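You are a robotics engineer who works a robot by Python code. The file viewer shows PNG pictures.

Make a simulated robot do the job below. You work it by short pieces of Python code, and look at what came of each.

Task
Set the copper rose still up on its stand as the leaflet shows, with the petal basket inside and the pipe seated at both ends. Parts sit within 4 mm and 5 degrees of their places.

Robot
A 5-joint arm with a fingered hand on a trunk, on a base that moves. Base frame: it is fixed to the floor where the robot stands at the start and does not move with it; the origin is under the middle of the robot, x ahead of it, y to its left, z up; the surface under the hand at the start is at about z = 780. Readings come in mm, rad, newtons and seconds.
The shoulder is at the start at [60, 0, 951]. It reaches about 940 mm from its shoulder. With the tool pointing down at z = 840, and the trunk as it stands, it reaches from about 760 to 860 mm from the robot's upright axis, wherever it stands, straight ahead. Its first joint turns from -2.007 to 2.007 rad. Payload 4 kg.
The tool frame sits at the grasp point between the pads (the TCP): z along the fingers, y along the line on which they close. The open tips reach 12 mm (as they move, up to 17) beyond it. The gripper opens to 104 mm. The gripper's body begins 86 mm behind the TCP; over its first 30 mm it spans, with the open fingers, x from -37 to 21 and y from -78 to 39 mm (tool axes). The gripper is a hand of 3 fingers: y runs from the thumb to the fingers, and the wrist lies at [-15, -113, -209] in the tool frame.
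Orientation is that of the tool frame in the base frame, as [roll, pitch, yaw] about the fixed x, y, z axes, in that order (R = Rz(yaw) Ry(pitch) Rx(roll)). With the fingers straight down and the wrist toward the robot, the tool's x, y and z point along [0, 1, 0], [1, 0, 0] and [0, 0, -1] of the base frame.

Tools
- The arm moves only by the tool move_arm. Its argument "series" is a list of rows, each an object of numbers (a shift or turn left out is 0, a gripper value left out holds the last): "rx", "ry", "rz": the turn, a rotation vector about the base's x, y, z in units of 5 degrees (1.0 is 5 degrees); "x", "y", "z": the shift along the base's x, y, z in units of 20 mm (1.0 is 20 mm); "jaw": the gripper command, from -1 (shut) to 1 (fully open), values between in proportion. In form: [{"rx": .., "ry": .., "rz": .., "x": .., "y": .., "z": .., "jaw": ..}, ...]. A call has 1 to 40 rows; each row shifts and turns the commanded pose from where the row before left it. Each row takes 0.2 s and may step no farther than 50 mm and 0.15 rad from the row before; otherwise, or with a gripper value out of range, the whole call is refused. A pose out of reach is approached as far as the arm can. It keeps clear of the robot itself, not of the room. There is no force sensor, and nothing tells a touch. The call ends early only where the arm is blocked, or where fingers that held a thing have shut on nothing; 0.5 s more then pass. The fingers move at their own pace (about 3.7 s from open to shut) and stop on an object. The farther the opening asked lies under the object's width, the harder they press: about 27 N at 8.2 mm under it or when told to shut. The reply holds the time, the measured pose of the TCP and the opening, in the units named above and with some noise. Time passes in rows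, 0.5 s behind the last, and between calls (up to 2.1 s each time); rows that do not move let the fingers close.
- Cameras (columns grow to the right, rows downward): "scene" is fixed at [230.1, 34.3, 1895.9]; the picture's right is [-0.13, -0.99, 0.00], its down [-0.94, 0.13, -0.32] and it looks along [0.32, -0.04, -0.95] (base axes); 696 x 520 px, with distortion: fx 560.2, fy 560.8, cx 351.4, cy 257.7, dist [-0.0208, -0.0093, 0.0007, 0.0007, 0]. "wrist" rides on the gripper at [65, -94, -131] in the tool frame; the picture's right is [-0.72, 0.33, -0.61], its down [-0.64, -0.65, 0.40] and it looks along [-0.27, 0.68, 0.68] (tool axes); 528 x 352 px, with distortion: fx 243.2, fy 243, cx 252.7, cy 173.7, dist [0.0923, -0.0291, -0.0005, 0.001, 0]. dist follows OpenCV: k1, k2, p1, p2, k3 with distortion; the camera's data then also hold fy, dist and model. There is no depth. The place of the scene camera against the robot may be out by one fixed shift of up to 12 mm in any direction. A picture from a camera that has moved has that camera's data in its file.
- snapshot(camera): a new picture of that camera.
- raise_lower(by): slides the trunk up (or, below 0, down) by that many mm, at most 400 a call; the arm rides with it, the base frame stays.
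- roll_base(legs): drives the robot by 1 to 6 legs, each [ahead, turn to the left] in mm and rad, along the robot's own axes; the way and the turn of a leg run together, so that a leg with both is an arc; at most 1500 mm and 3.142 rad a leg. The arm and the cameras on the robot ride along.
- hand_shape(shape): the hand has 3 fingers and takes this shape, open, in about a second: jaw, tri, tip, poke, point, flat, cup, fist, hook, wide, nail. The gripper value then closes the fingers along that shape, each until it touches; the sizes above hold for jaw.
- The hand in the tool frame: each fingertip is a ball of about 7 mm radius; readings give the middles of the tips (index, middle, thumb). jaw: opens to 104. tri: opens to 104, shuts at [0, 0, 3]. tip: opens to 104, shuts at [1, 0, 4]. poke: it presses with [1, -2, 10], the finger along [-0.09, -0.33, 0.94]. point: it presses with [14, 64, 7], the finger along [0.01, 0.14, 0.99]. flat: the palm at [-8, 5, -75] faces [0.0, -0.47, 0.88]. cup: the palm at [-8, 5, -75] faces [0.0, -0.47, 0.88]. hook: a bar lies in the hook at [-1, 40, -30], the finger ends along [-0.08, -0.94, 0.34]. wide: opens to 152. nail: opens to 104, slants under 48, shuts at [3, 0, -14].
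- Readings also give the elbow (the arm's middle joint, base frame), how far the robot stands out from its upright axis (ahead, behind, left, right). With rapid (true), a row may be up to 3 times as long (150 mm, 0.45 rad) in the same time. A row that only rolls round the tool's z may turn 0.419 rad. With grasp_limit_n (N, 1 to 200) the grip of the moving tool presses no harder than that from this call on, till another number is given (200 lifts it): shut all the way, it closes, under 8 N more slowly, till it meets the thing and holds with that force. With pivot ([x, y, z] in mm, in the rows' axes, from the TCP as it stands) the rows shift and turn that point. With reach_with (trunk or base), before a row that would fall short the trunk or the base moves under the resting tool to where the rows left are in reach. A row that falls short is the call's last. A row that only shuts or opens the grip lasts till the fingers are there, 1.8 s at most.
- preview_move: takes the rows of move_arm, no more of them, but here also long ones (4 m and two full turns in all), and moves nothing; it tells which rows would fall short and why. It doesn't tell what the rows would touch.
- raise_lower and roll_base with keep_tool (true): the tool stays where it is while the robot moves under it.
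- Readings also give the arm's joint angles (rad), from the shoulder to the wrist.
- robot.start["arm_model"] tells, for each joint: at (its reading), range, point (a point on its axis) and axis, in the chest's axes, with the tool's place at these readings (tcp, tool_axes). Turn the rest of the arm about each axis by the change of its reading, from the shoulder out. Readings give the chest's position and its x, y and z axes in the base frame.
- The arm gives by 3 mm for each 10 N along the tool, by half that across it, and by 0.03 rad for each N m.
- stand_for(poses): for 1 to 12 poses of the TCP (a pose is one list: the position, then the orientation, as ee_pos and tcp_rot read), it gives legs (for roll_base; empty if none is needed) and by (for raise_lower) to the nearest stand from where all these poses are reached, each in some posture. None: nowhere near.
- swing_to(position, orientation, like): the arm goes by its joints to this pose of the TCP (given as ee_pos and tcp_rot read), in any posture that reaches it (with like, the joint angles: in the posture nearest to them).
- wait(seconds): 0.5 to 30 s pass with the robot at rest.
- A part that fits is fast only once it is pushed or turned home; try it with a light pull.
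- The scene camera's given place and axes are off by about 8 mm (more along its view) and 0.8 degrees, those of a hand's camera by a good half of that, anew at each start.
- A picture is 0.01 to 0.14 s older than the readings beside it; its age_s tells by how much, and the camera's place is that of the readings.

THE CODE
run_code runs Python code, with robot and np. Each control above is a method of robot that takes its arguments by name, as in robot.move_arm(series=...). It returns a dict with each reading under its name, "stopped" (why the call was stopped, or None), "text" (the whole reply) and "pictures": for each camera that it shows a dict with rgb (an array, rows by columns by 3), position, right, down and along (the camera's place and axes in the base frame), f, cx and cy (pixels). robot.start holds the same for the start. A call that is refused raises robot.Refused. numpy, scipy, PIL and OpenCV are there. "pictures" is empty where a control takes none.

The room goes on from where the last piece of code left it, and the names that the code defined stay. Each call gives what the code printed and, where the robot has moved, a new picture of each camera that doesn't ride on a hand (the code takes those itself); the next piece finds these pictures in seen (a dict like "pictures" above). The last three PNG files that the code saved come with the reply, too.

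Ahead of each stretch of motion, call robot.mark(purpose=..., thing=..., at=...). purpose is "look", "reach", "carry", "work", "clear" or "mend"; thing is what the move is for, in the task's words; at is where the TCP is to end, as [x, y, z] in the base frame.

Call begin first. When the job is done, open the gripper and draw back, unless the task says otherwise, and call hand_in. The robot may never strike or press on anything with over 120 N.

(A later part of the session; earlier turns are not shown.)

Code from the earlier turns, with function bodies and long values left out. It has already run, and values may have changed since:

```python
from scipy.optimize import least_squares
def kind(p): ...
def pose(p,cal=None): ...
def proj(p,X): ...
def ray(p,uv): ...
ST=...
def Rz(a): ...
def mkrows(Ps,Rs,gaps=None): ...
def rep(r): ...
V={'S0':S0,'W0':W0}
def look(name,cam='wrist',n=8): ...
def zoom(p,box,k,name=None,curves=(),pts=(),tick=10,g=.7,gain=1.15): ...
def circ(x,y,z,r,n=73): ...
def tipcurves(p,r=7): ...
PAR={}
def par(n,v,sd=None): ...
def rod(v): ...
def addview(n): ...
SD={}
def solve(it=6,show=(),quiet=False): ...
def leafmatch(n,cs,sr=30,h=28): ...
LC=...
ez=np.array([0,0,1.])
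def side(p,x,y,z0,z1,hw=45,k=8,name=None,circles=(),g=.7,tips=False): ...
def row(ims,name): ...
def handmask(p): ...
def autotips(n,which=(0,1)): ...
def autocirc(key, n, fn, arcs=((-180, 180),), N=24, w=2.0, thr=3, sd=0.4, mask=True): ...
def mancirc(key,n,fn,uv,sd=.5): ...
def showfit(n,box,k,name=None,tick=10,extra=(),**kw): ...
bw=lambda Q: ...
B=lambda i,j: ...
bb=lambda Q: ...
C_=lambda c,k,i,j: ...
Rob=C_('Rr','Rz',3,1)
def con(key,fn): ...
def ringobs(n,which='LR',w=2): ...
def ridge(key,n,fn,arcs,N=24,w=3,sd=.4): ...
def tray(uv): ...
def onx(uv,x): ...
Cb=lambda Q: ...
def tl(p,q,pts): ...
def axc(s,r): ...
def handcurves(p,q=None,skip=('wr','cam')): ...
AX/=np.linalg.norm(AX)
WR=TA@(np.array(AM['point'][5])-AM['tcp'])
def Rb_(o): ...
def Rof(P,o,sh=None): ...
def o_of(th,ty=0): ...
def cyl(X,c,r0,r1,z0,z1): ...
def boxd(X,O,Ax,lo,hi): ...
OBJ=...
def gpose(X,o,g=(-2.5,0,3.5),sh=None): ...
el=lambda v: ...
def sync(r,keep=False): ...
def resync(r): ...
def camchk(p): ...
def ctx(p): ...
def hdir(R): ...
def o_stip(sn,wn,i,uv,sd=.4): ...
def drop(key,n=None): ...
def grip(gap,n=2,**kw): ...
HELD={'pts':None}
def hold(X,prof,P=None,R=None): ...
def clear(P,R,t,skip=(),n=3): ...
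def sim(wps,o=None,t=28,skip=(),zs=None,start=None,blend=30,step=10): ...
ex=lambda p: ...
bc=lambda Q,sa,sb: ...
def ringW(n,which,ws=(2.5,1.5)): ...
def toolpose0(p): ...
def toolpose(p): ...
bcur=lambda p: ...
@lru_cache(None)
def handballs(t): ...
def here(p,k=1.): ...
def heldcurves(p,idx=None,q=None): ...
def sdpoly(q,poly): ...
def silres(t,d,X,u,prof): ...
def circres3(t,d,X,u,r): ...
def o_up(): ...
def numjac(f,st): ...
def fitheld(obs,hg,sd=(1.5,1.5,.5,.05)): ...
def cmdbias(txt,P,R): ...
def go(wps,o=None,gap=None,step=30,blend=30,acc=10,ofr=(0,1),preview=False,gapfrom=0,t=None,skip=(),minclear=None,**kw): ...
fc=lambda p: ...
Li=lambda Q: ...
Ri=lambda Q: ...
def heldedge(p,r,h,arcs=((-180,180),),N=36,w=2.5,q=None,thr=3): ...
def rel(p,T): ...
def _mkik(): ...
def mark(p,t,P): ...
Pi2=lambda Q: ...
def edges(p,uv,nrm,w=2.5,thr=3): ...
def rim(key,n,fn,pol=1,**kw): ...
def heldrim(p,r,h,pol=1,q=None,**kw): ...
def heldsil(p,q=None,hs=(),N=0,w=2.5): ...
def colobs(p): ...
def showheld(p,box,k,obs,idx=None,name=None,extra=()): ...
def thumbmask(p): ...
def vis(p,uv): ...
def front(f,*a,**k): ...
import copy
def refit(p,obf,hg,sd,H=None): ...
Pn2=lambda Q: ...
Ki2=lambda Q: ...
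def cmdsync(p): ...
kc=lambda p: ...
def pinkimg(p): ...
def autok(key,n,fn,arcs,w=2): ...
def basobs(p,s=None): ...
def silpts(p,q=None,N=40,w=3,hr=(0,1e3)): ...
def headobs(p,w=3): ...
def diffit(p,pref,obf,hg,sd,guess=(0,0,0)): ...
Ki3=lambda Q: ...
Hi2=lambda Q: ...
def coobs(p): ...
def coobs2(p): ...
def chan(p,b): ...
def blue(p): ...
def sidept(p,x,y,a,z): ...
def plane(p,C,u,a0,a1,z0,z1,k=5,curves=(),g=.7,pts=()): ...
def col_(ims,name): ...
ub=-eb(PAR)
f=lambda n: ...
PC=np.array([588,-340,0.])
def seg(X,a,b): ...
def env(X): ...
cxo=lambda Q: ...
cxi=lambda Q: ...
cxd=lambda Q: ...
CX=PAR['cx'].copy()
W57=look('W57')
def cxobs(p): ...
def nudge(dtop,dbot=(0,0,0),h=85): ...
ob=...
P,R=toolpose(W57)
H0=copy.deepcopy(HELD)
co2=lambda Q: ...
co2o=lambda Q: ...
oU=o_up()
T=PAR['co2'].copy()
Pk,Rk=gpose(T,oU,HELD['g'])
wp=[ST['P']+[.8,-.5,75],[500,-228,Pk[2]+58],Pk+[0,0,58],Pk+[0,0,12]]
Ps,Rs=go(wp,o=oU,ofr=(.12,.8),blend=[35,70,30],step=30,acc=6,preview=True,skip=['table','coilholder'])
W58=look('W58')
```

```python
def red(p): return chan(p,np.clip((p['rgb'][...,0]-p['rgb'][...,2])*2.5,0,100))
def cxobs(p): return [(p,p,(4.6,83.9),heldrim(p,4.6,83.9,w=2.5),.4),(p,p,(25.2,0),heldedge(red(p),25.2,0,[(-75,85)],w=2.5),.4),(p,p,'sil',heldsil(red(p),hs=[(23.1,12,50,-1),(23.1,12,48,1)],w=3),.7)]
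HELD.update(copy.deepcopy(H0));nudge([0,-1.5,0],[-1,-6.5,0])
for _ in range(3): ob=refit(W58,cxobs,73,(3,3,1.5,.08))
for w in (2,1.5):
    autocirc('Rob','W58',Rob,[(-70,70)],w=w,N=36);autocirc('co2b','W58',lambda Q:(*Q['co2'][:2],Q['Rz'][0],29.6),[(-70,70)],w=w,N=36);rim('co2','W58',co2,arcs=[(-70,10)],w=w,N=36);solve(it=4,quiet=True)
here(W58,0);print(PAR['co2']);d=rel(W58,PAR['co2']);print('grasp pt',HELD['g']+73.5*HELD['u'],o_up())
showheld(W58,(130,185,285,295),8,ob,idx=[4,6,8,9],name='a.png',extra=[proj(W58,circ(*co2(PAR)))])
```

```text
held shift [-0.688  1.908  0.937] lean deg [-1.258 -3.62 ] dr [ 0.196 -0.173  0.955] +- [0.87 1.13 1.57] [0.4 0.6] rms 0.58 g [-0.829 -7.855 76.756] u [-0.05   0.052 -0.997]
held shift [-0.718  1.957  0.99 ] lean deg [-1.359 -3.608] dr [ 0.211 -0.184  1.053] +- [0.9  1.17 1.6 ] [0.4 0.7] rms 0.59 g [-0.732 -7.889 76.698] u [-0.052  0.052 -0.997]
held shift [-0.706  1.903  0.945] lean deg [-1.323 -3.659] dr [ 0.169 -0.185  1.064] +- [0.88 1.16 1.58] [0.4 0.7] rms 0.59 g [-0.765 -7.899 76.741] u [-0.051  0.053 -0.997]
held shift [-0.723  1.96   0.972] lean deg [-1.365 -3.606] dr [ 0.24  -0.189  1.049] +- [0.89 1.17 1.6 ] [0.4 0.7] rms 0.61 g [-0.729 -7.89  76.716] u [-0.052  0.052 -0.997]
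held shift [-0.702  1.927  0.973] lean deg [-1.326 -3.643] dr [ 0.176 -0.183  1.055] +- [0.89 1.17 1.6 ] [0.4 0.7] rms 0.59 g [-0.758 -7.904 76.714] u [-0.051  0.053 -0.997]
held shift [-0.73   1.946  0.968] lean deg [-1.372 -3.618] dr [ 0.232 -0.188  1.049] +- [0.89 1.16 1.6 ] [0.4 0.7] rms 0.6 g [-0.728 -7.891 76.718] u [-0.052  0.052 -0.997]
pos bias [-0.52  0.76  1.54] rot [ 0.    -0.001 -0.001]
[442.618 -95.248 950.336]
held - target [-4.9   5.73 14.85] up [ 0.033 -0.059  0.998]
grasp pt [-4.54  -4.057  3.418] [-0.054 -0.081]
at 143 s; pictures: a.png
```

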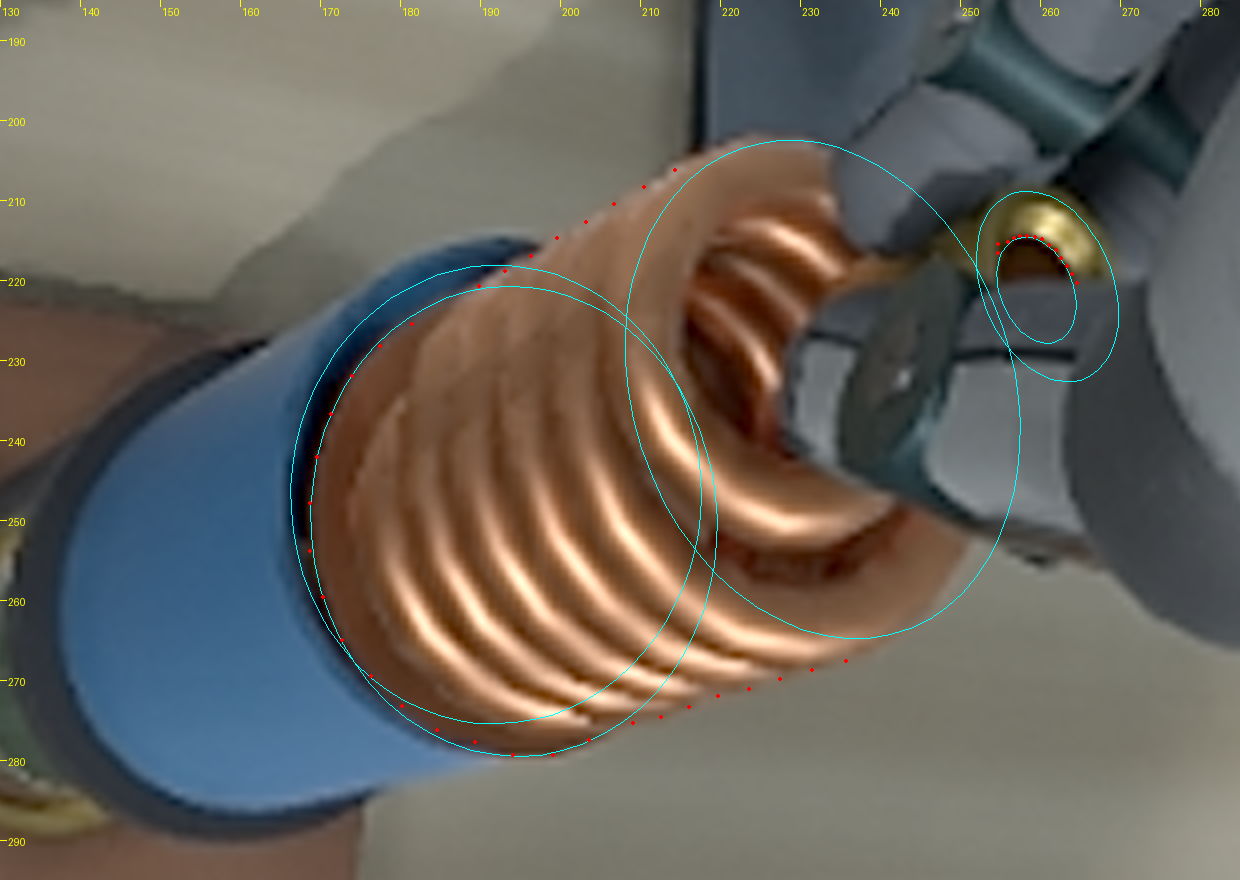

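```python
ob=refit(W58,cxobs,73,(3,3,.4,.08));d=rel(W58,PAR['co2']);H0=copy.deepcopy(HELD)
oU=o_up();T=PAR['co2'].copy();Pk,Rk=gpose(T,oU,HELD['g']);print(oU,Pk,ST['P'])
r=go([Pk+[.5,-.6,7]],o=oU,step=5,acc=2,skip=['table'],minclear=1)
W59=look('W59');addview('W59');print(leafmatch('W59',LC,8));solve(it=4,quiet=True)
def coolfit(n,mouth=True):
    for w in (2,1.5):
        autocirc('Rob',n,Rob,[(-70,70)],w=w,N=36);autocirc('co2b',n,lambda Q:(*Q['co2'][:2],Q['Rz'][0],29.6),[(-70,70)],w=w,N=36)
        if mouth: rim('co2',n,co2,arcs=[(-70,10)],w=w,N=36)
        solve(it=4,quiet=True)
coolfit('W59',False);here(W59,0)
ob=refit(W59,cxobs,73,(2,2,.4,.05));d=rel(W59,PAR['co2'])
row([zoom(W59,(130,185,285,295),5),showheld(W59,(130,185,285,295),5,ob,idx=[4,6,8,9],extra=[proj(W59,circ(*co2(PAR)))])],'a.png')
```

```text
held shift [-1.171  1.275  0.076] lean deg [-1.55  -3.982] dr [ 0.2   -0.131  1.185] +- [0.28 0.39 0.41] [0.3 0.4] rms 0.6 g [-0.92  -7.671 77.577] u [-0.055  0.058 -0.997]
held shift [-1.202  1.29   0.077] lean deg [-1.596 -3.968] dr [ 0.241 -0.149  1.177] +- [0.27 0.39 0.41] [0.3 0.4] rms 0.6 g [-0.892 -7.668 77.576] u [-0.056  0.058 -0.997]
held - target [-4.85  5.45 13.99] up [ 0.035 -0.065  0.997]
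[-0.06  -0.086] [ 448.269  -92.958 1028.056] [ 446.727  -93.567 1040.233]
rows 4 clearance (5.3, 'cooler', 'held', 3) q [0.197 2.166 0.026] [0.2   2.212 0.131] | every row is in reach | bias [-0.2  0.5 -0.2]
t 144.0 stop None ee [448.4, -92.0, 1034.3] err [-0.4  1.6 -0.8] rerr [ 0.005  0.001 -0.003] gap 5.2 
 tips [[5.9, 3.8, 3.7], [-13.0, 7.5, 4.0], [0.9, -14.1, 1.7]] q [0.567, 0.199, 0.0, 2.208, 0.0, 0.03, -0.084] chest [7.4, 228.3, 1150.9]
13
pos bias [-0.37  0.75  0.18] rot [ 0.004  0.001 -0.004]
held shift [-0.179 -0.02   0.075] lean deg [ 0.283 -0.234] dr [ 0.212 -0.271  1.025] +- [0.31 0.43 0.4 ] [0.3 0.4] rms 0.38 g [-1.436 -7.941 77.513] u [-0.051  0.062 -0.997]
held shift [-0.207 -0.031  0.073] lean deg [ 0.309 -0.234] dr [ 0.217 -0.265  1.034] +- [0.31 0.43 0.4 ] [0.3 0.4] rms 0.4 g [-1.497 -7.93  77.52 ] u [-0.05   0.062 -0.997]
held - target [-0.51  0.22  7.3 ] up [ 0.008 -0.002  1.   ]
at 144 s; pictures: scene, a.png
```

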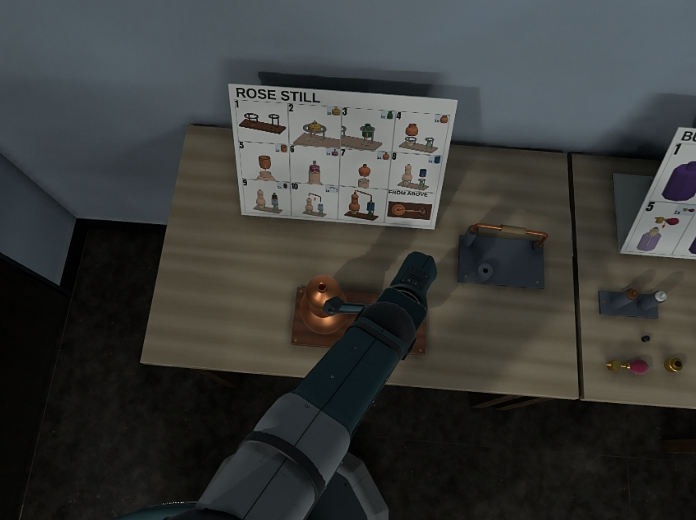

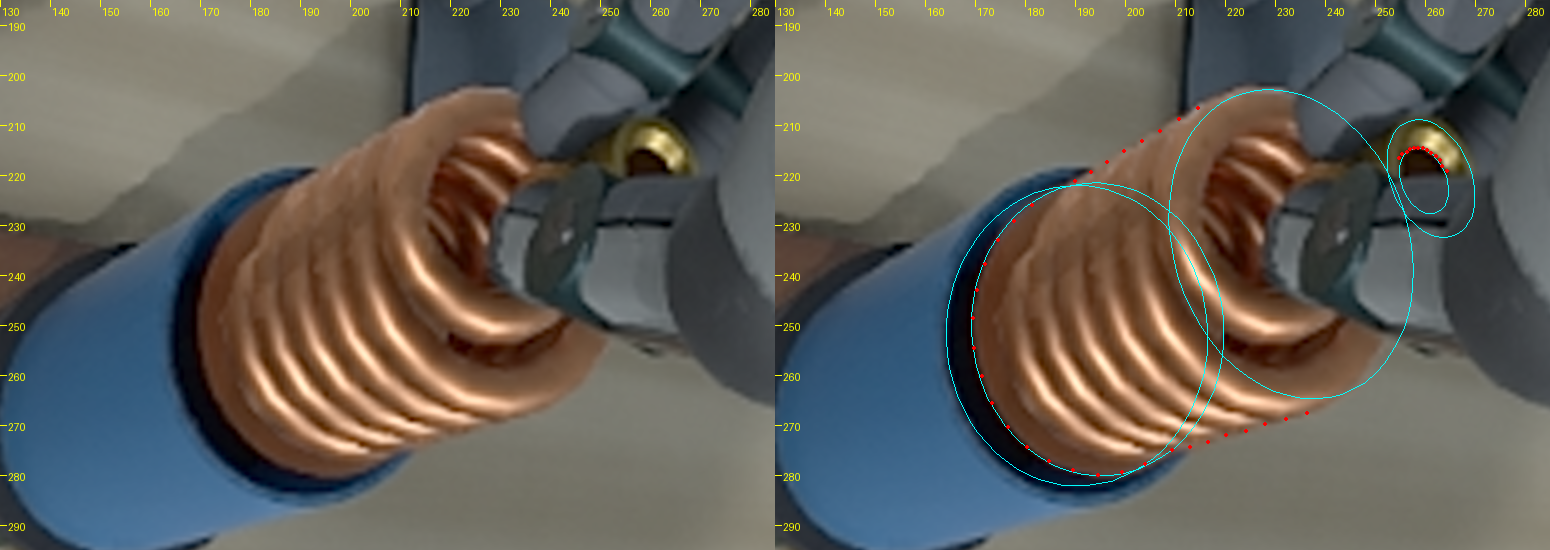

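```python
H0=copy.deepcopy(HELD)
r=go([ST['P']+[.4,-.2,-24]],step=6,acc=2.5,skip=['table'])
W60=look('W60');addview('W60');print(leafmatch('W60',LC,8));solve(it=4,quiet=True)
coolfit('W60',False);here(W60,0);d=rel(W60,PAR['co2'])
row([zoom(W60,(130,185,285,295),5),zoom(W60,(130,185,285,295),5,curves=heldcurves(W60,[6,8,9])+[proj(W60,circ(*co2(PAR))),proj(W60,circ(*co2o(PAR)))],pts=ob[2][3])],'a.png')
```

```text
rows 7 clearance (-0.1, 'cooler', 'held', 5) q [ 0.2    2.213 -0.044] [0.252 2.227 0.023] | every row is in reach | bias [-0.9  0.8  0. ]
t 145.9 stop None ee [449.0, -93.2, 1010.6] err [-0.2  0.6 -0.5] rerr [ 0.005  0.001 -0.004] gap 6.6 
 tips [[5.0, 0.1, 1.1], [-6.4, 8.2, 4.8], [-4.8, -16.0, 1.6]] q [0.567, 0.255, 0.0, 2.222, 0.0, -0.038, -0.082] chest [7.4, 228.3, 1150.9]
12
pos bias [-0.6   0.77  1.1 ] rot [ 0.004  0.003 -0.002]
held - target [ -0.61  -0.14 -15.88] up [ 0.009 -0.002  1.   ]
at 146 s; pictures: scene, a.png
```

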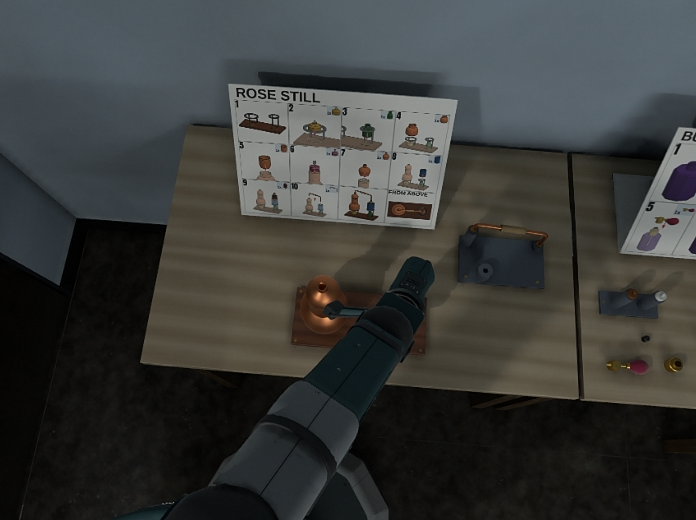

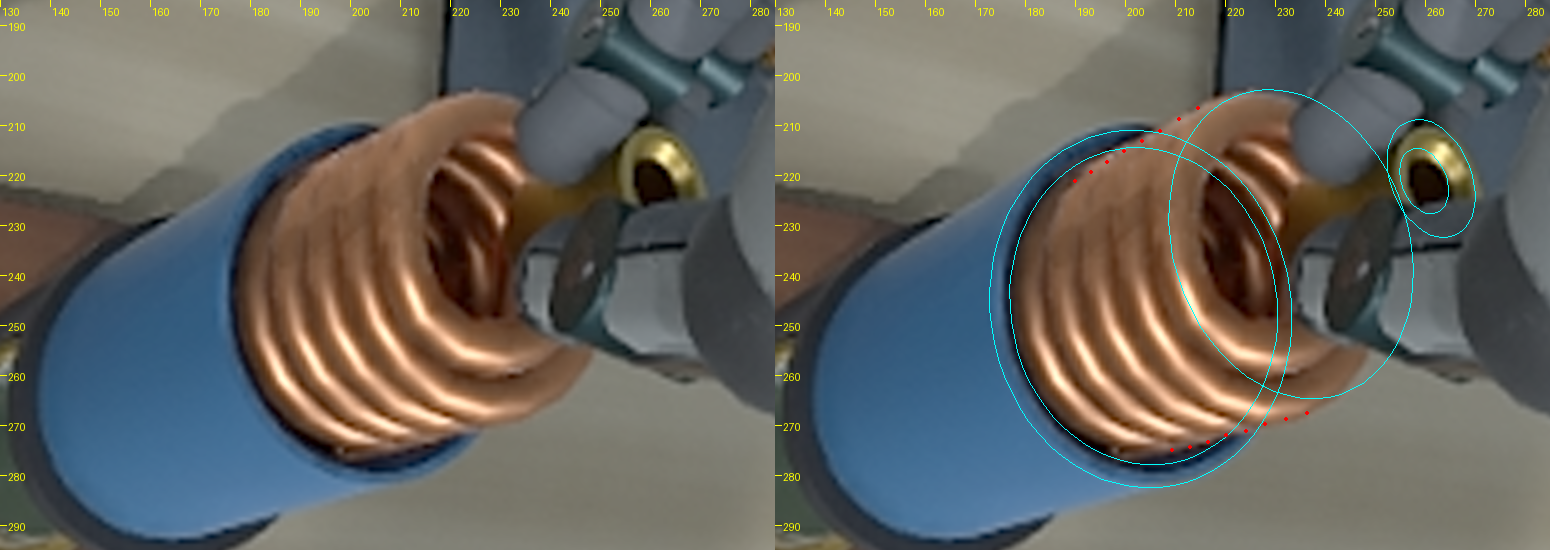

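```python
r=go([ST['P']+[.6,0,-45]],step=10,acc=3,skip=['table'])
W61=look('W61');addview('W61');print(leafmatch('W61',LC,8));solve(it=4,quiet=True)
coolfit('W61',False);here(W61,0);d=rel(W61,PAR['co2'])
row([zoom(W61,(130,175,290,295),5),zoom(W61,(130,175,290,295),5,curves=heldcurves(W61,[6,8,9])+[proj(W61,circ(*co2(PAR))),proj(W61,circ(*co2o(PAR)))])],'a.png')
```

```text
rows 8 clearance (-0.4, 'cooler', 'held', 6) q [ 0.256  2.228 -0.171] [ 0.365  2.242 -0.048] | every row is in reach | bias [-0.8  0.4 -0.5]
t 147.8 stop None ee [450.0, -94.1, 968.6] err [ 0.2 -0.3  2.5] rerr [ 0.004 -0.001 -0.004] gap 5.4 
 tips [[5.0, 2.4, 2.5], [-11.8, 7.9, 4.5], [-1.3, -13.4, 2.0]] q [0.569, 0.365, 0.0, 2.236, 0.0, -0.164, -0.084] chest [7.0, 228.9, 1151.0]
9
pos bias [-0.76  0.41  1.93] rot [ 0.001 -0.001 -0.005]
held - target [  0.16  -0.54 -59.93] up [0.005 0.001 1.   ]
at 148 s; pictures: scene, a.png
```

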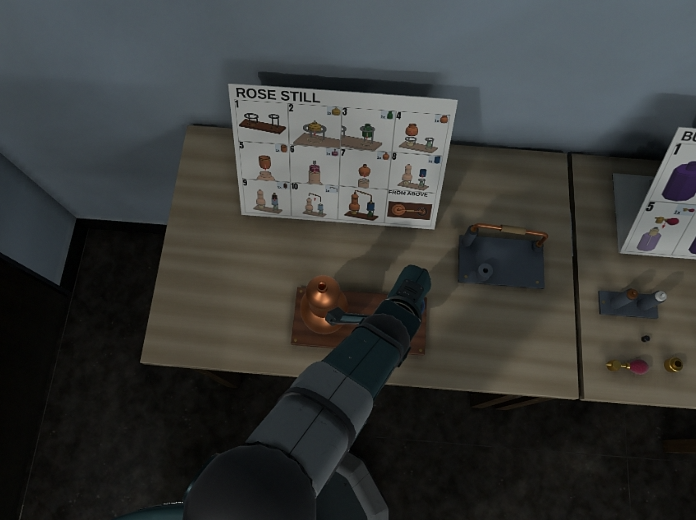

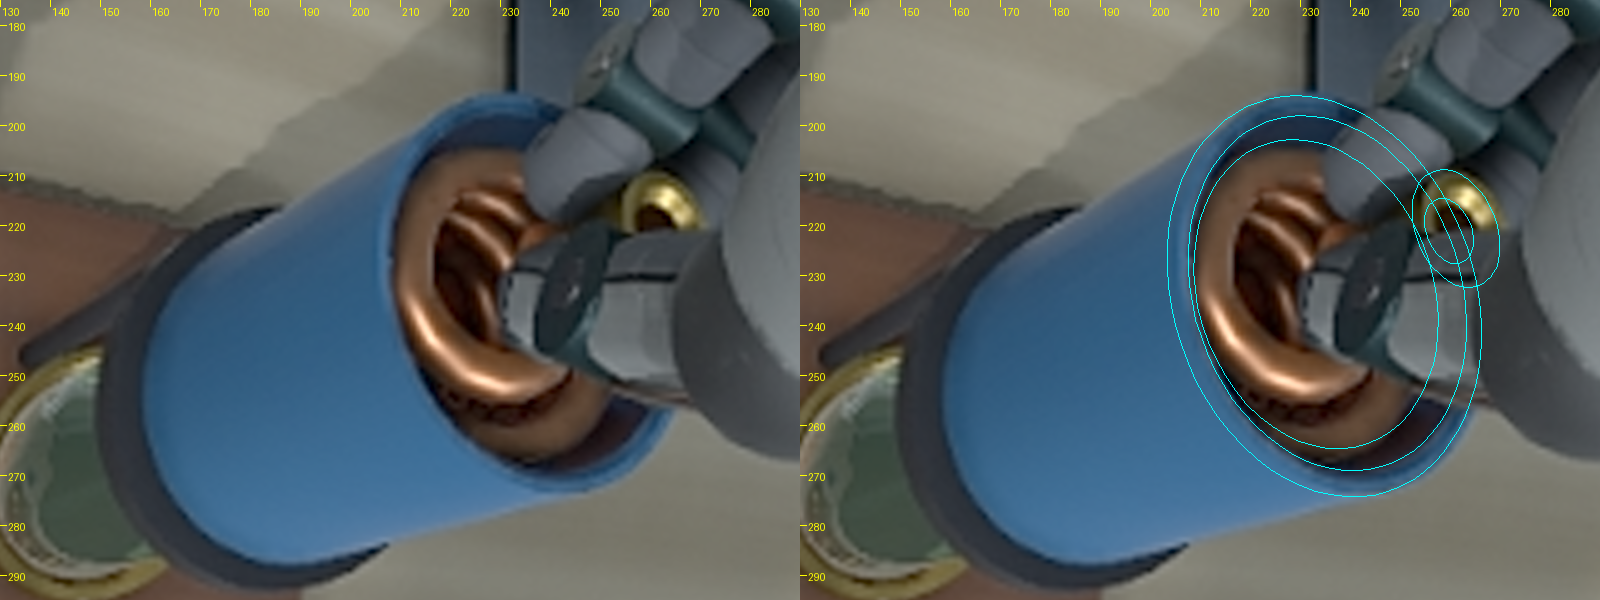

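```python
r=go([ST['P']+[0,0,-6.5]],step=3,acc=3,skip=['table'])
W62=look('W62');addview('W62');print(leafmatch('W62',LC,8));solve(it=4,quiet=True)
coolfit('W62',False);here(W62,0);d=rel(W62,PAR['co2'])
row([zoom(W61,(180,175,290,285),7),zoom(W62,(180,175,290,285),7,curves=heldcurves(W62,[8,9])+[proj(W62,circ(*co2o(PAR)))])],'a.png')
```

```text
rows 3 clearance (-0.4, 'cooler', 'held', 0) q [ 0.369  2.242 -0.189] [ 0.382  2.243 -0.176] | every row is in reach | bias [-1.   0.5 -0.3]
t 148.7 stop None ee [449.5, -93.9, 966.0] err [-0.3 -0.1  6.4] rerr [-0.004 -0.003 -0.004] gap 6.3 
 tips [[5.0, 2.4, 2.5], [-11.0, 5.5, 4.1], [-0.1, -15.0, 2.0]] q [0.569, 0.37, 0.0, 2.236, 0.0, -0.171, -0.084] chest [7.2, 229.9, 1150.8]
9
pos bias [-0.71  0.27  7.06] rot [ 0.    -0.003 -0.004]
held - target [  0.35  -0.66 -61.21] up [0.003 0.002 1.   ]
at 149 s; pictures: scene, a.png
```

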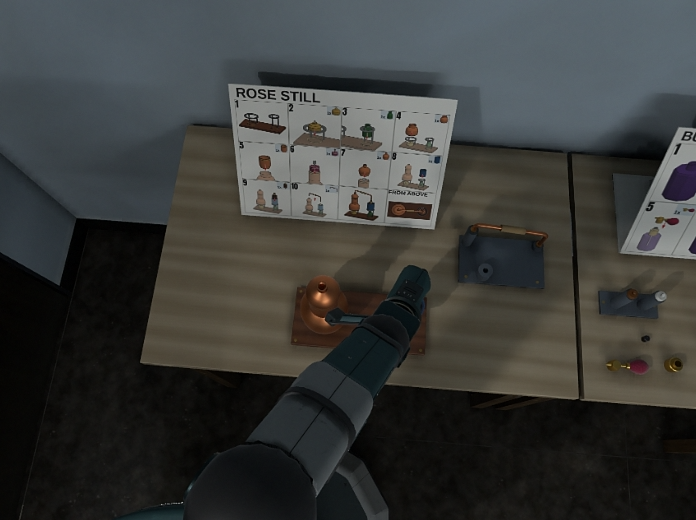

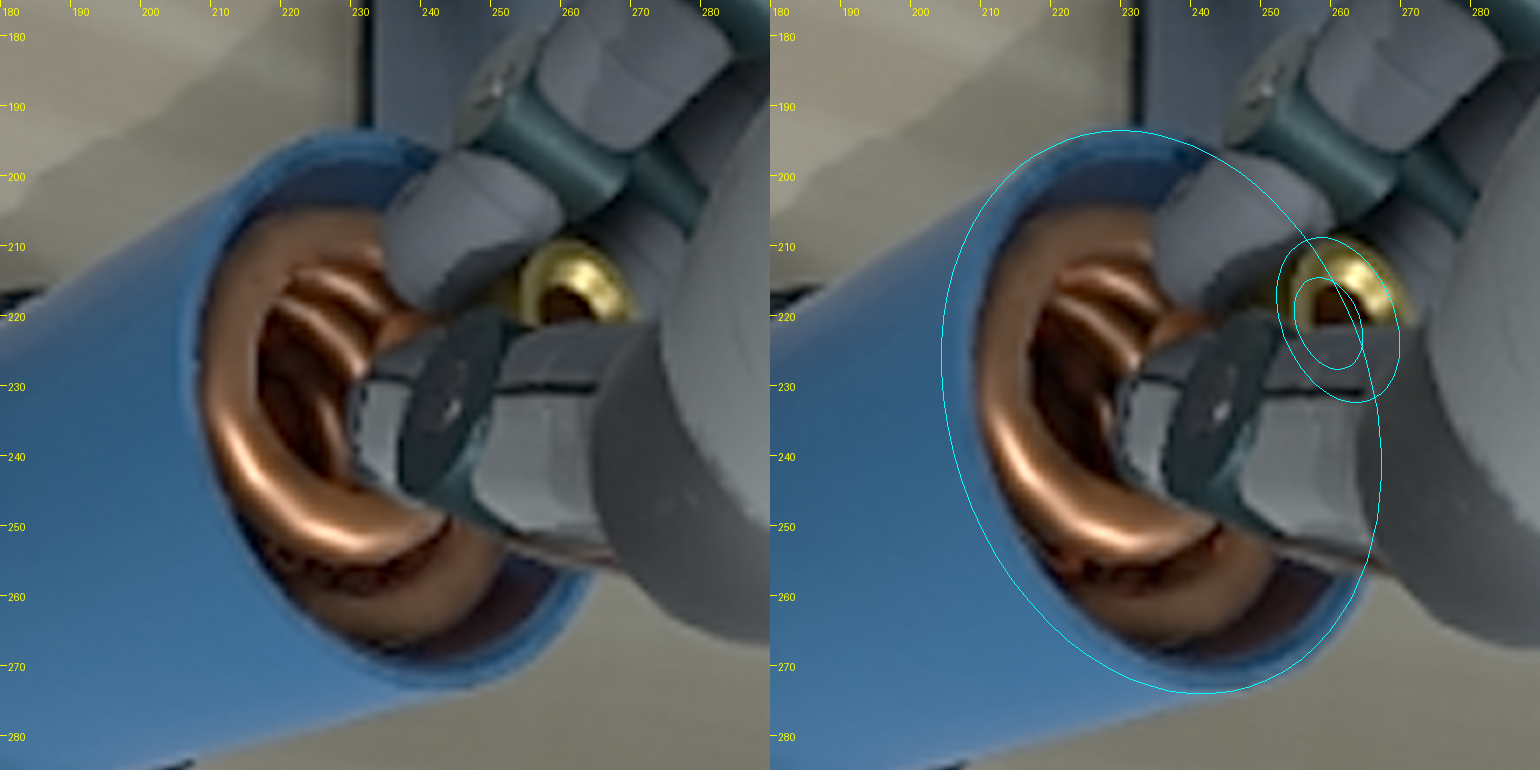

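```python
mark('clear','copper coil',ST['P']+[0,0,50])
P1=ST['P']+[0,0,6.5]
rows=mkrows([P1],[Rof(P1,ST['o'])])+[{'jaw':float(32/52-1)}]
r=robot.move_arm(series=rows);ST['P']=P1;ST['R']=Rof(P1,ST['o']);rep(r);HELD['pts']=None
W63=look('W63');addview('W63');print(leafmatch('W63',LC,8));solve(it=4,quiet=True)
S63=look('S63','scene');addview('S63')
coolfit('W63',False);here(W63,0)
par('cx2',[*PAR['co2'][:2],975],[1,1,3]);cx2o=lambda Q:(*Q['cx2'],8.25);cx2i=lambda Q:(*Q['cx2'][:2],Q['cx2'][2]-1.55,4.6)
row([zoom(W63,(180,175,290,285),7,curves=[proj(W63,circ(*f(PAR))) for f in (co2o,cx2o,cx2i)]),zoom(S63,(450,210,560,300),7)],'a.png')
print({k:r[k] for k in ['robot x, y, heading','stands out','trunk travel left (down, up)',"joints allow a turn about the tool's z of"]},PAR['tab'],WR,AX)
print([ (j.get('range')) for j in robot.start['arm_model']['joints']] if 'joints' in robot.start['arm_model'] else robot.start['arm_model'])
```

```text
t 150.0 stop None ee [449.3, -93.2, 964.4] err [-0.5  0.6 -1.7] rerr [ 0.003 -0.    -0.001] gap 33.2 
 tips [[5.8, 24.5, 4.2], [-10.5, 24.2, 4.1], [-0.3, -23.4, 2.7]] q [0.567, 0.368, 0.0, 2.238, 0.0, -0.168, -0.082] chest [8.1, 230.6, 1149.8]
8
pos bias [-0.91  1.   -1.01] rot [ 0.003  0.    -0.004]
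{'robot x, y, heading': [10.9, 227.3, -0.142], 'stands out': [535.0, 286.0, 326.0, 326.0], 'trunk travel left (down, up)': [-664.0, 326.0], "joints allow a turn about the tool's z of": [0.0, 0.0]} [434.267 434.052 780.75   -0.216 551.858] [ -15.104 -113.481 -209.275] [0.    0.602 0.799]
{'at': [-0.01047, 0.00559, 0.0, 1.84324, 0.0, 0.64699, 0.00855], 'range': [[-1.95477, 1.95477], [-0.31416, 2.70526], [0.0, 0.0], [0.03491, 2.56563], [0.0, 0.0], [-2.00713, 2.00713], [-3.00197, 3.00197]], 'point': [[60.0, -0.1, -99.9], [60.0, -0.1, 0.1], [60.6, -0.1, 101.9], [99.2, 0.3, 339.2], [218.6, 1.5, 344.0], [450.5, 4.0, 277.8], [492.6, 4.4, 221.9]], 'axis': [[0.0, 0.0001, -1.0], [-0.0104, 0.9999, 0.0001], [0.0, 0.0, 0.0], [-0.0104, 0.9999, 0.0001], [0.0, 0.0, 0.0], [-0.0104, 0.9999, 0.0001], [0.6018, 0.0063, -0.7987]], 'slides': [False, False, False, False, False, False, False], 'tcp': [563.9, 20.6, 68.6], 'tool_axes': [[-0.0036, 1.0, 0.0052], [1.0, 0.0036, -0.0001], [-0.0001, 0.0052, -1.0]]}
at 150 s; pictures: scene, a.png
```

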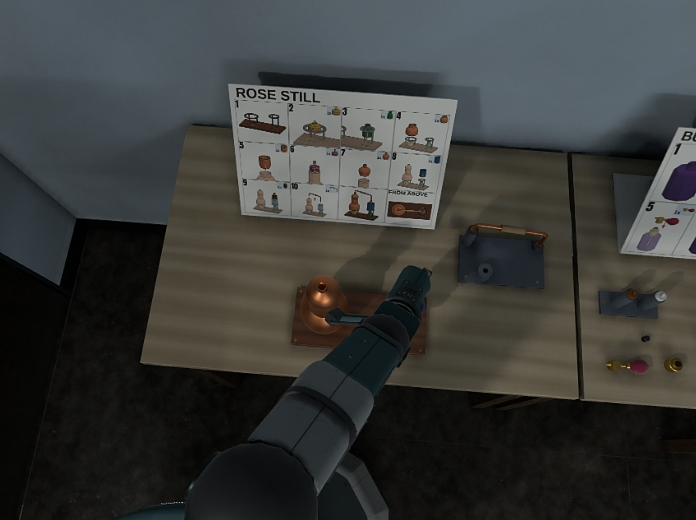

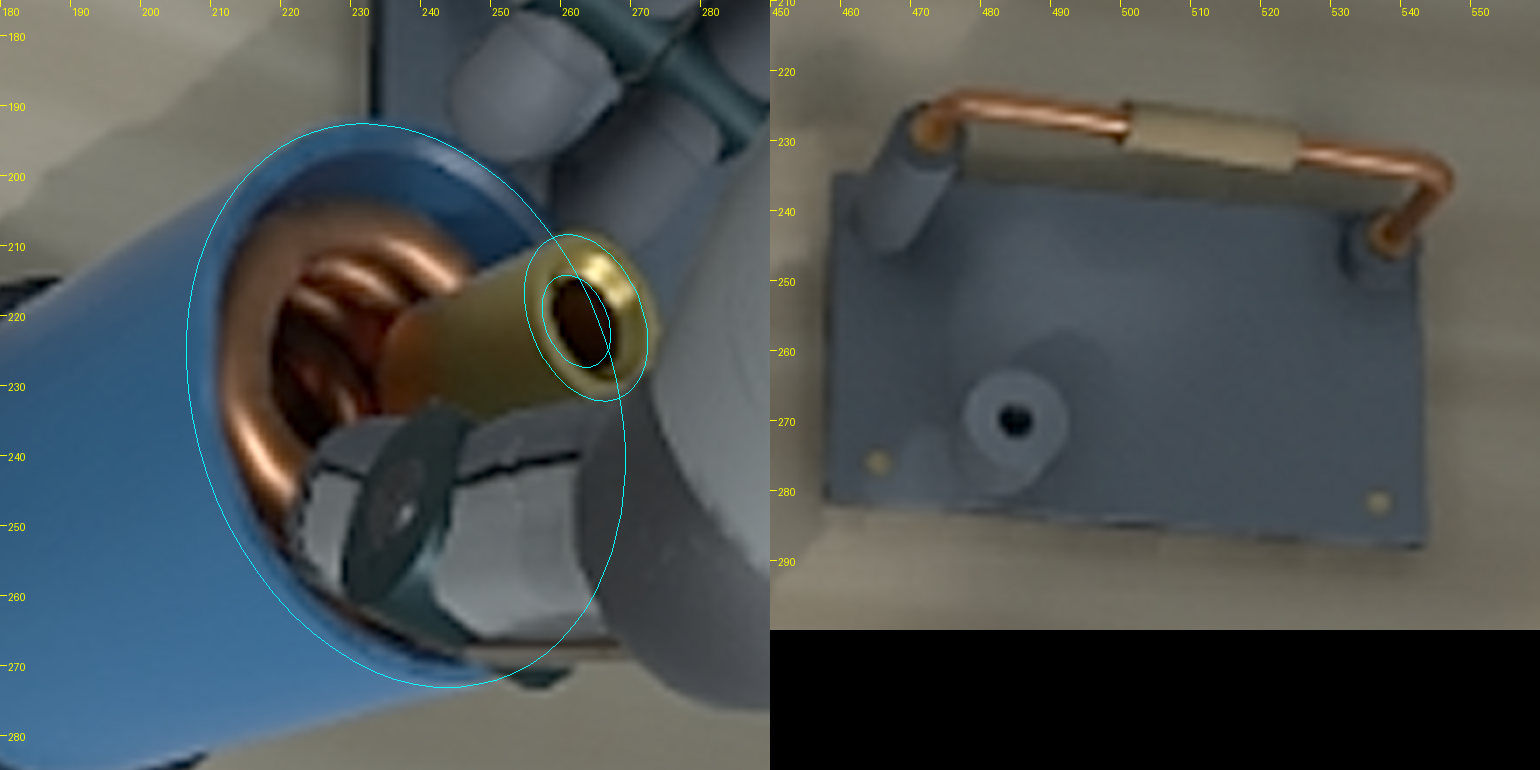

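```python
for w in (2,1.3):
    front(rim,'cx2i','W63',cx2i,w=w);front(autocirc,'cx2o','W63',cx2o,[(110,250)],w=w,N=30);front(autocirc,'co2o','W63',co2o,[(-150,-100),(100,125)],w=w,N=48);solve(it=4,quiet=True)
print(PAR['cx2'],SD['cx2'],PAR['co2'],np.linalg.norm(PAR['hd2'][:2]-PAR['cx2'][:2]))
OBJ['coil']=(PAR['co2'][:2].copy(),0,24,885,949);OBJ['coilsock']=(PAR['cx2'][:2].copy(),0,8.3,949,975)
# pipe: local frame origin under the left collar; x to the right leg, z up
PS0=dict(S=150.,dh=56.5,hA=28.5,hB=3.5,rb=12.,r=3.6,rs=7.,s0=51.,s1=101.,rc=5.6,hc=4.5)
PSH=dict(PS0)
def pline(q,n=10):
    A=np.array([0,0,q['hA']]);Bq=np.array([q['S'],0,q['hB']]);pts=[np.array([0,0,q['hc']])]
    for a,b,c in ((np.zeros(3),A,Bq),(A,Bq,np.array([q['S'],0,-q['dh']]))):
        u=(a-b)/np.linalg.norm(a-b);v=(c-b)/np.linalg.norm(c-b);th=np.arccos(u@v);l=q['rb']/np.tan(th/2);C=b+(u+v)/np.linalg.norm(u+v)*q['rb']/np.sin(th/2);p0=b+u*l-C;p1=b+v*l-C;om=np.pi-th
        pts+=[C+(np.sin((1-t)*om)*p0+np.sin(t*om)*p1)/np.sin(om) for t in np.linspace(0,1,n)]
    return np.array(pts+[np.array([q['S'],0,-q['dh']+q['hc']])])
def runpt(q,s): return np.array([s,0,q['hA']+(q['hB']-q['hA'])*s/q['S']])
def pparts(q):
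    L=pline(q);Rb=np.array([q['S'],0,-q['dh']])
    return {'ll':(L[:2],q['r']),'lb':(L[1:11],q['r']),'lr':(np.array([L[10],runpt(q,q['s0']-6)]),q['r']),'sl':(np.array([runpt(q,q['s0']+3),runpt(q,q['s1']-3)]),q['rs']),'rr':(np.array([runpt(q,q['s1']+8),L[11]]),q['r']),'rb':(L[11:21],q['r']),'rl':(np.array([L[20],L[21]+[0,0,8]]),q['r'])}
def pcircs(q):
    Rb=np.array([q['S'],0,-q['dh']]);u=runpt(q,1)-runpt(q,0);u/=np.linalg.norm(u)
    return {'lc0':(np.zeros(3),ez,q['rc']),'lc1':(ez*q['hc'],ez,q['rc']),'rc0':(Rb,ez,q['rc']),'rc1':(Rb+ez*q['hc'],ez,q['rc']),'s0':(runpt(q,q['s0']),u,q['rs']),'s1':(runpt(q,q['s1']),u,q['rs'])}
def resamp(L,ds):
    s=np.r_[0,np.cumsum(np.linalg.norm(np.diff(L,axis=0),axis=1))];g=np.linspace(0,s[-1],max(3,int(s[-1]/ds)+1));f=lambda g:np.array([np.interp(g,s,L[:,k]) for k in range(3)]).T
    tg=f(g+.3)-f(g-.3);return f(g),tg/np.linalg.norm(tg,axis=1)[:,None]
def psil(p,X0,R0_,key,q=None,ds=3):
    L,r=pparts(q or PSH)[key];C,tg=resamp(X0+L@R0_.T,ds);t,_=pose(p);n=np.cross(tg,C-t);n/=np.linalg.norm(n,axis=1)[:,None]
    return proj(p,C),proj(p,C+r*n),proj(p,C-r*n)
def pring(p,X0,R0_,key,q=None,arc=(-180,180),N=40):
    C,u,r=pcircs(q or PSH)[key];C=X0+R0_@C;u=R0_@u;t,_=pose(p);a=(t-C)-u*((t-C)@u);a/=np.linalg.norm(a);b=np.cross(u,a);an=np.radians(np.linspace(*arc,N));f=lambda an:proj(p,C+r*(np.outer(np.cos(an),a)+np.outer(np.sin(an),b)))
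    return f(an),f(an+.01)-f(an)
def pcurves(p,X0,R0_,q=None):
    return [c for k in pparts(q or PSH) for c in psil(p,X0,R0_,k,q)[1:]]+[pring(p,X0,R0_,k,q)[0] for k in pcircs(q or PSH)]
def pedges(p,X0,R0_,keys,w=2,mask=True,sd=.4,ch=None,ds=3):
    out=[];pc=ch(p) if ch else p
    for k in keys:
        if isinstance(k,tuple):
            uv,tg=pring(p,X0,R0_,k[0],arc=k[1],N=k[2] if len(k)>2 else 7);tg/=np.linalg.norm(tg,axis=1)[:,None];nr=np.c_[-tg[:,1],tg[:,0]];k=k[0]
        else:
            c,a,b=psil(p,X0,R0_,k,ds=ds);uv=np.r_[a,b];nr=uv-np.r_[c,c];nr/=np.linalg.norm(nr,axis=1)[:,None]
        ok=vis(p,uv) if mask and kind(p)=='wrist' else np.ones(len(uv),bool);e=edges(pc,uv[ok],nr[ok],w,3)
        if len(e): out.append((p,k,e,sd))
    return out
def rayline(t,d,L):
    a=L[:-1]-t;e=np.diff(L,axis=0);ap=a[None]-d[:,None]*(d@a.T)[...,None];ep=e[None]-d[:,None]*(d@e.T)[...,None]
    s=-(ap*ep).sum(2)/(ep*ep).sum(2);s=np.clip(s,0,1) if len(e)>1 else s;return np.linalg.norm(ap+s[...,None]*ep,axis=2).min(1)
def pres(o,X0,R0_,q,dr=0):
    p,k,e,sd=o[:4];t,d=o[4];t=R0_.T@(t-X0);d=d@R0_;d=d/np.linalg.norm(d,axis=1)[:,None]
    if k in ('lc0','lc1','rc0','rc1','s0','s1'): C,u,r=pcircs(q)[k];return circres3(t,d,C,u,r+dr*np.linalg.norm(C-t)/p['f'])*p['f']/sd
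    L,r=pparts(q)[k];D=np.linalg.norm(L.mean(0)-t)
    if k in('lb','rb'): L=pline(q)[:12] if k=='lb' else pline(q)[10:]
    return ((rayline(t,d,L)-r)/D*p['f']-dr)/sd
def pfit(obs,X0,R0_,free=(),sdp=(3,3,3),sdr=(.02,.02,.03),about=None):
    obs=[(*o[:4],ray(o[0],o[2])) for o in obs];pn=sorted({o[0]['name'] for o in obs});about=np.zeros(3) if about is None else about
    def un(x):
        q=dict(PSH);q.update({k:PSH[k]+v for k,v in zip(free,x[6:])});R=R0_@rod(x[3:6]);return X0+R0_@(about+x[:3])-R@about,R,q
    def f(x):
        X,R,q=un(x);return np.concatenate([x/np.r_[sdp,sdr,[3]*len(free),[.25]*len(pn)]]+[pres(o,X,R,q,x[6+len(free)+pn.index(o[0]['name'])]) for o in obs])
    n=6+len(free)+len(pn);r=least_squares(f,np.zeros(n),jac=numjac(f,[.03]*3+[.0005]*3+[.03]*(n-6)),loss='soft_l1',x_scale=[1]*3+[.02]*3+[1]*(n-6));cov=np.linalg.inv(r.jac.T@r.jac);s=np.sqrt(np.diag(cov))
    X,R,q=un(r.x);PSH.update(q);print('d',r.x[:3].round(2),'+-',s[:3].round(2),'rot deg',np.degrees(r.x[3:6]).round(2),'+-',np.degrees(s[3:6]).round(2),'rms',np.sqrt(np.mean(r.fun[n:]**2)).round(2),{k:(round(q[k],2),round(v,2)) for k,v in zip(free,s[6:])},r.x[6+len(free):].round(2));return X,R
PX=PC+ub*71+ez*858;PR=np.array([-ub,np.cross(ez,-ub),ez]).T
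def warm(p): return chan(p,np.clip((p['rgb'][...,0]-p['rgb'][...,2]+25)*2,0,130))
SEL={'W21':['ll','lb','lr','sl','rr','rb','rl',('s0',(-180,150),10),('lc0',(-70,70)),('rc0',(-20,80),4)],'W22':['ll','lb','lr','rb','rl',('s0',(-180,150),10),('lc0',(-70,70))],'W17':['ll','lb','lr','rb'],'W18':['ll','lb','lr'],'W55':['ll','lb','lr','sl',('s0',(100,260)),('lc0',(-70,70))],'S63':['lr','sl','rr','rb','rl',('s0',(-60,60),4),('s1',(-60,60),4),('lc0',(-90,90),5),('rc0',(-90,90),5)]}
for w in (2.2,1.5,1.3):
    obs=[o for n,k in SEL.items() for o in pedges(V[n],PX,PR,k,w=w if n[0]=='W' else 1.2)]
    PX,PR=pfit(obs,PX,PR,free=['S','dh','hA','hB','rb','r','rs','s0','s1','rc'],sdr=(.005,.005,.03))
print(PX,PR)
def pshow(p,X,R,obs,box=None,k=None,name=None,extra=(),W=750):
    cs=pcurves(p,X,R);a=np.concatenate(cs);box=box or (*(a.min(0)-8).round(),*(a.max(0)+8).round());k=k or min(W/(box[2]-box[0]),W/(box[3]-box[1]))
    return zoom(p,box,k,name,cs+list(extra),[q for o in obs if o[0] is p for q in o[2]])
row([pshow(V[n],PX,PR,obs) for n in ['W21','W55']],'a.png');row([pshow(V[n],PX,PR,obs) for n in ['S63','W32']],'b.png')
```

```text
[442.348 -95.869 975.704] [0.31  0.816 0.788] [442.779 -95.463 950.072] 149.25503554161298
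d [-1.59 -1.62  0.78] +- [0.22 0.31 0.34] rot deg [-0.46 -0.28  0.35] +- [0.43 0.38 0.18] rms 1.72 {'S': (np.float64(151.05), np.float64(0.47)), 'dh': (np.float64(59.0), np.float64(1.36)), 'hA': (np.float64(28.8), np.float64(0.32)), 'hB': (np.float64(2.12), np.float64(1.01)), 'rb': (np.float64(13.09), np.float64(0.39)), 'r': (np.float64(3.43), np.float64(0.17)), 'rs': (np.float64(6.43), np.float64(0.19)), 's0': (np.float64(51.05), np.float64(0.27)), 's1': (np.float64(104.29), np.float64(0.76)), 'rc': (np.float64(5.46), np.float64(0.3))} [-0.3   0.07  0.37  0.04  0.24 -0.13]
d [-0.7  -0.98  0.62] +- [0.2  0.29 0.36] rot deg [-0.56 -0.2  -0.17] +- [0.4  0.32 0.19] rms 1.17 {'S': (np.float64(149.75), np.float64(0.5)), 'dh': (np.float64(58.3), np.float64(1.17)), 'hA': (np.float64(28.46), np.float64(0.35)), 'hB': (np.float64(2.16), np.float64(0.88)), 'rb': (np.float64(12.87), np.float64(0.36)), 'r': (np.float64(3.55), np.float64(0.17)), 'rs': (np.float64(6.32), np.float64(0.2)), 's0': (np.float64(50.71), np.float64(0.26)), 's1': (np.float64(103.87), np.float64(0.94)), 'rc': (np.float64(5.47), np.float64(0.35))} [-0.11  0.08  0.27  0.21  0.14 -0.25]
d [-0.34 -0.74  0.44] +- [0.17 0.23 0.33] rot deg [-0.19 -0.08 -0.11] +- [0.28 0.26 0.15] rms 0.98 {'S': (np.float64(148.74), np.float64(0.4)), 'dh': (np.float64(57.56), np.float64(1.01)), 'hA': (np.float64(28.28), np.float64(0.33)), 'hB': (np.float64(2.25), np.float64(0.74)), 'rb': (np.float64(12.42), np.float64(0.33)), 'r': (np.float64(3.69), np.float64(0.15)), 'rs': (np.float64(6.61), np.float64(0.17)), 's0': (np.float64(50.38), np.float64(0.23)), 's1': (np.float64(102.85), np.float64(0.74)), 'rc': (np.float64(5.66), np.float64(0.31))} [-0.08  0.12  0.2   0.09  0.03 -0.16]
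[ 600.547 -267.378  859.856] [[-0.213  0.977  0.023]
 [-0.977 -0.214  0.005]
 [ 0.01  -0.021  1.   ]]
at 150 s; pictures: a.png, b.png
```

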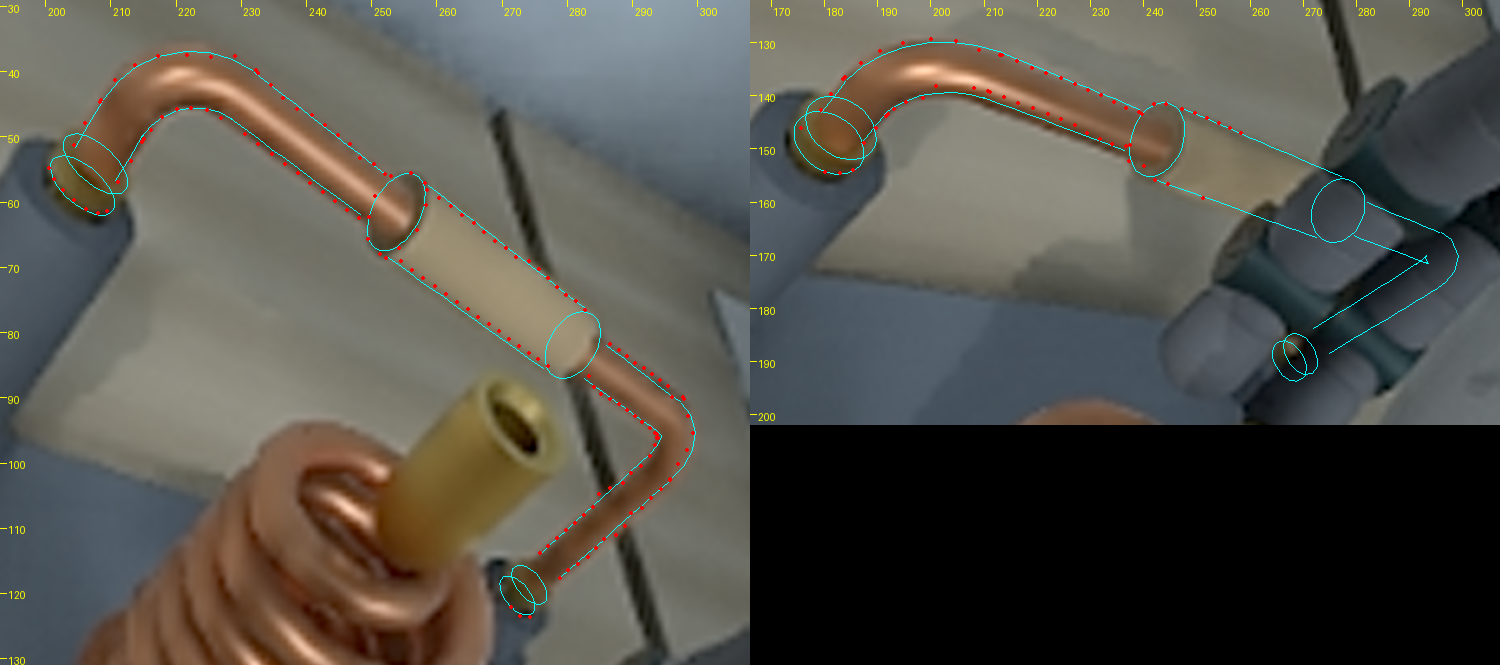

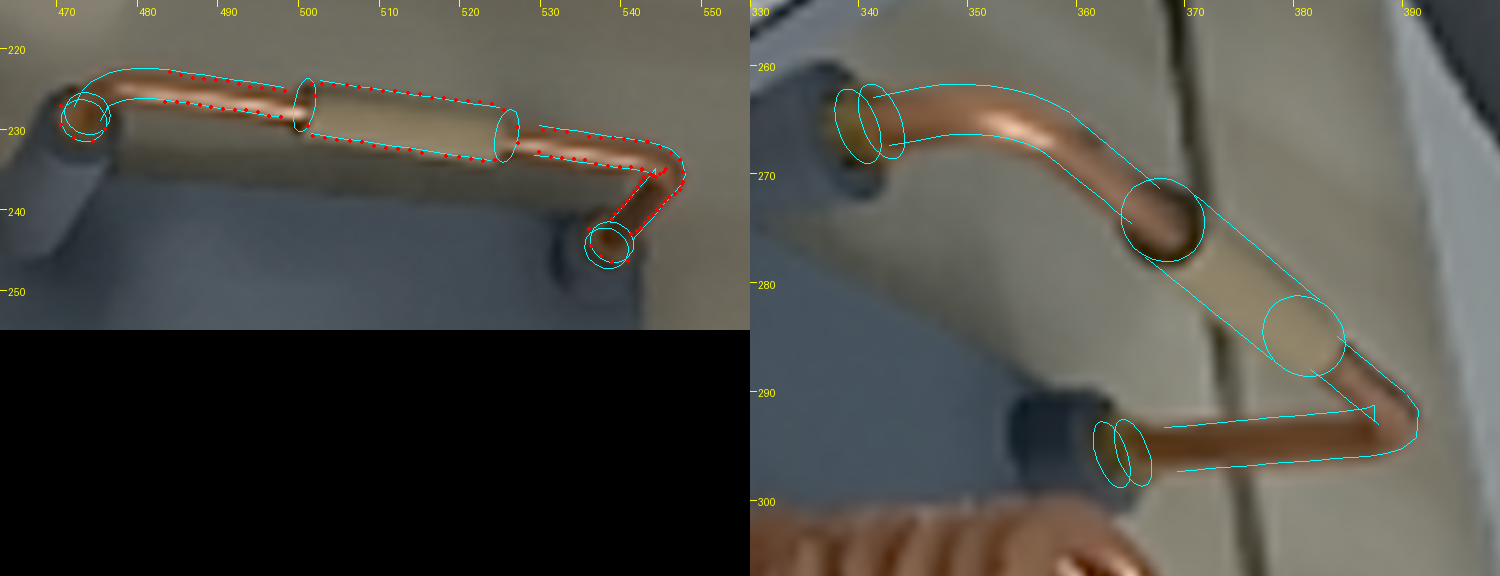

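```python
def cop(p):
    if 'cop' not in p: p['cop']=chan(p,np.clip((p['rgb'][...,0]-p['rgb'][...,1]),-3,22)*4+20)
    return p['cop']
def pobs(p,X,R,keys,w=1.5,**k):
    cu=[x for x in keys if x in('ll','lb','lr','rr','rb','rl')];return pedges(p,X,R,cu,w=w,ch=cop,**k)+pedges(p,X,R,[x for x in keys if x not in cu],w=w,**k)
SEL['W32']=['ll','lb','sl','rl',('s0',(-180,150),8),('lc0',(-60,60),4),('rc0',(-60,60),4)];SEL['W16']=['ll','lb','lr']
for w in (1.8,1.5,1.5):
    obs=[o for n,k in SEL.items() for o in pobs(V[n],PX,PR,k,w=w)]
    PR0=Rz(np.arctan2(PR[1,0],PR[0,0]))
    PX,PR=pfit(obs,PX,PR0,free=['S','dh','hA','hB','rb','r','rs','s0','s1','rc'],sdr=(.004,.004,.03))
print(PX,PR,np.arctan2(PR[1,0],PR[0,0])+np.pi/2)
row([pshow(V[n],PX,PR,obs) for n in ['W21','W55']],'a.png');row([pshow(V[n],PX,PR,obs) for n in ['S63','W32']],'b.png')
row([side(V[n],*PX[:2],845,875,15,14,circles=[(PX[2],5.6)]) for n in ['W22','W18','W55']]+[side(V['W32'],*(PX+PR@[PSH['S'],0,0])[:2],788,818,15,14,circles=[(PX[2]-PSH['dh'],5.6)])],'c.png')
```

```text
d [-0.55 -0.65  0.21] +- [0.18 0.23 0.33] rot deg [-0.54 -0.57  0.  ] +- [0.39 0.46 0.14] rms 0.87 {'S': (np.float64(149.23), np.float64(0.43)), 'dh': (np.float64(58.15), np.float64(1.39)), 'hA': (np.float64(28.25), np.float64(0.33)), 'hB': (np.float64(2.13), np.float64(1.12)), 'rb': (np.float64(11.45), np.float64(0.27)), 'r': (np.float64(3.97), np.float64(0.13)), 'rs': (np.float64(6.6), np.float64(0.15)), 's0': (np.float64(49.98), np.float64(0.25)), 's1': (np.float64(105.46), np.float64(0.59)), 'rc': (np.float64(5.44), np.float64(0.28))} [ 0.17  0.16 -0.07 -0.09  0.03  0.11  0.19  0.05]
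d [-0.08 -0.03  0.44] +- [0.18 0.22 0.31] rot deg [-0.51 -0.64 -0.04] +- [0.38 0.47 0.14] rms 0.84 {'S': (np.float64(149.09), np.float64(0.43)), 'dh': (np.float64(58.01), np.float64(1.43)), 'hA': (np.float64(27.84), np.float64(0.31)), 'hB': (np.float64(1.61), np.float64(1.17)), 'rb': (np.float64(11.6), np.float64(0.27)), 'r': (np.float64(4.01), np.float64(0.13)), 'rs': (np.float64(6.53), np.float64(0.15)), 's0': (np.float64(49.94), np.float64(0.25)), 's1': (np.float64(104.74), np.float64(1.17)), 'rc': (np.float64(5.79), np.float64(0.29))} [ 0.16  0.15 -0.09 -0.12  0.01  0.09  0.18  0.02]
d [-0.05 -0.07  0.01] +- [0.18 0.22 0.31] rot deg [-0.64 -0.54  0.03] +- [0.38 0.45 0.14] rms 0.82 {'S': (np.float64(149.13), np.float64(0.42)), 'dh': (np.float64(57.81), np.float64(1.38)), 'hA': (np.float64(27.83), np.float64(0.31)), 'hB': (np.float64(1.86), np.float64(1.12)), 'rb': (np.float64(11.59), np.float64(0.28)), 'r': (np.float64(4.02), np.float64(0.13)), 'rs': (np.float64(6.53), np.float64(0.15)), 's0': (np.float64(49.85), np.float64(0.26)), 's1': (np.float64(106.69), np.float64(0.72)), 'rc': (np.float64(5.78), np.float64(0.28))} [ 0.17  0.14 -0.09 -0.12  0.    0.1   0.18  0.01]
[ 599.96  -266.555  860.519] [[-0.213  0.977  0.013]
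 [-0.977 -0.214  0.007]
 [ 0.009 -0.011  1.   ]] -0.2151452122647779
at 150 s; pictures: a.png, b.png, c.png
```

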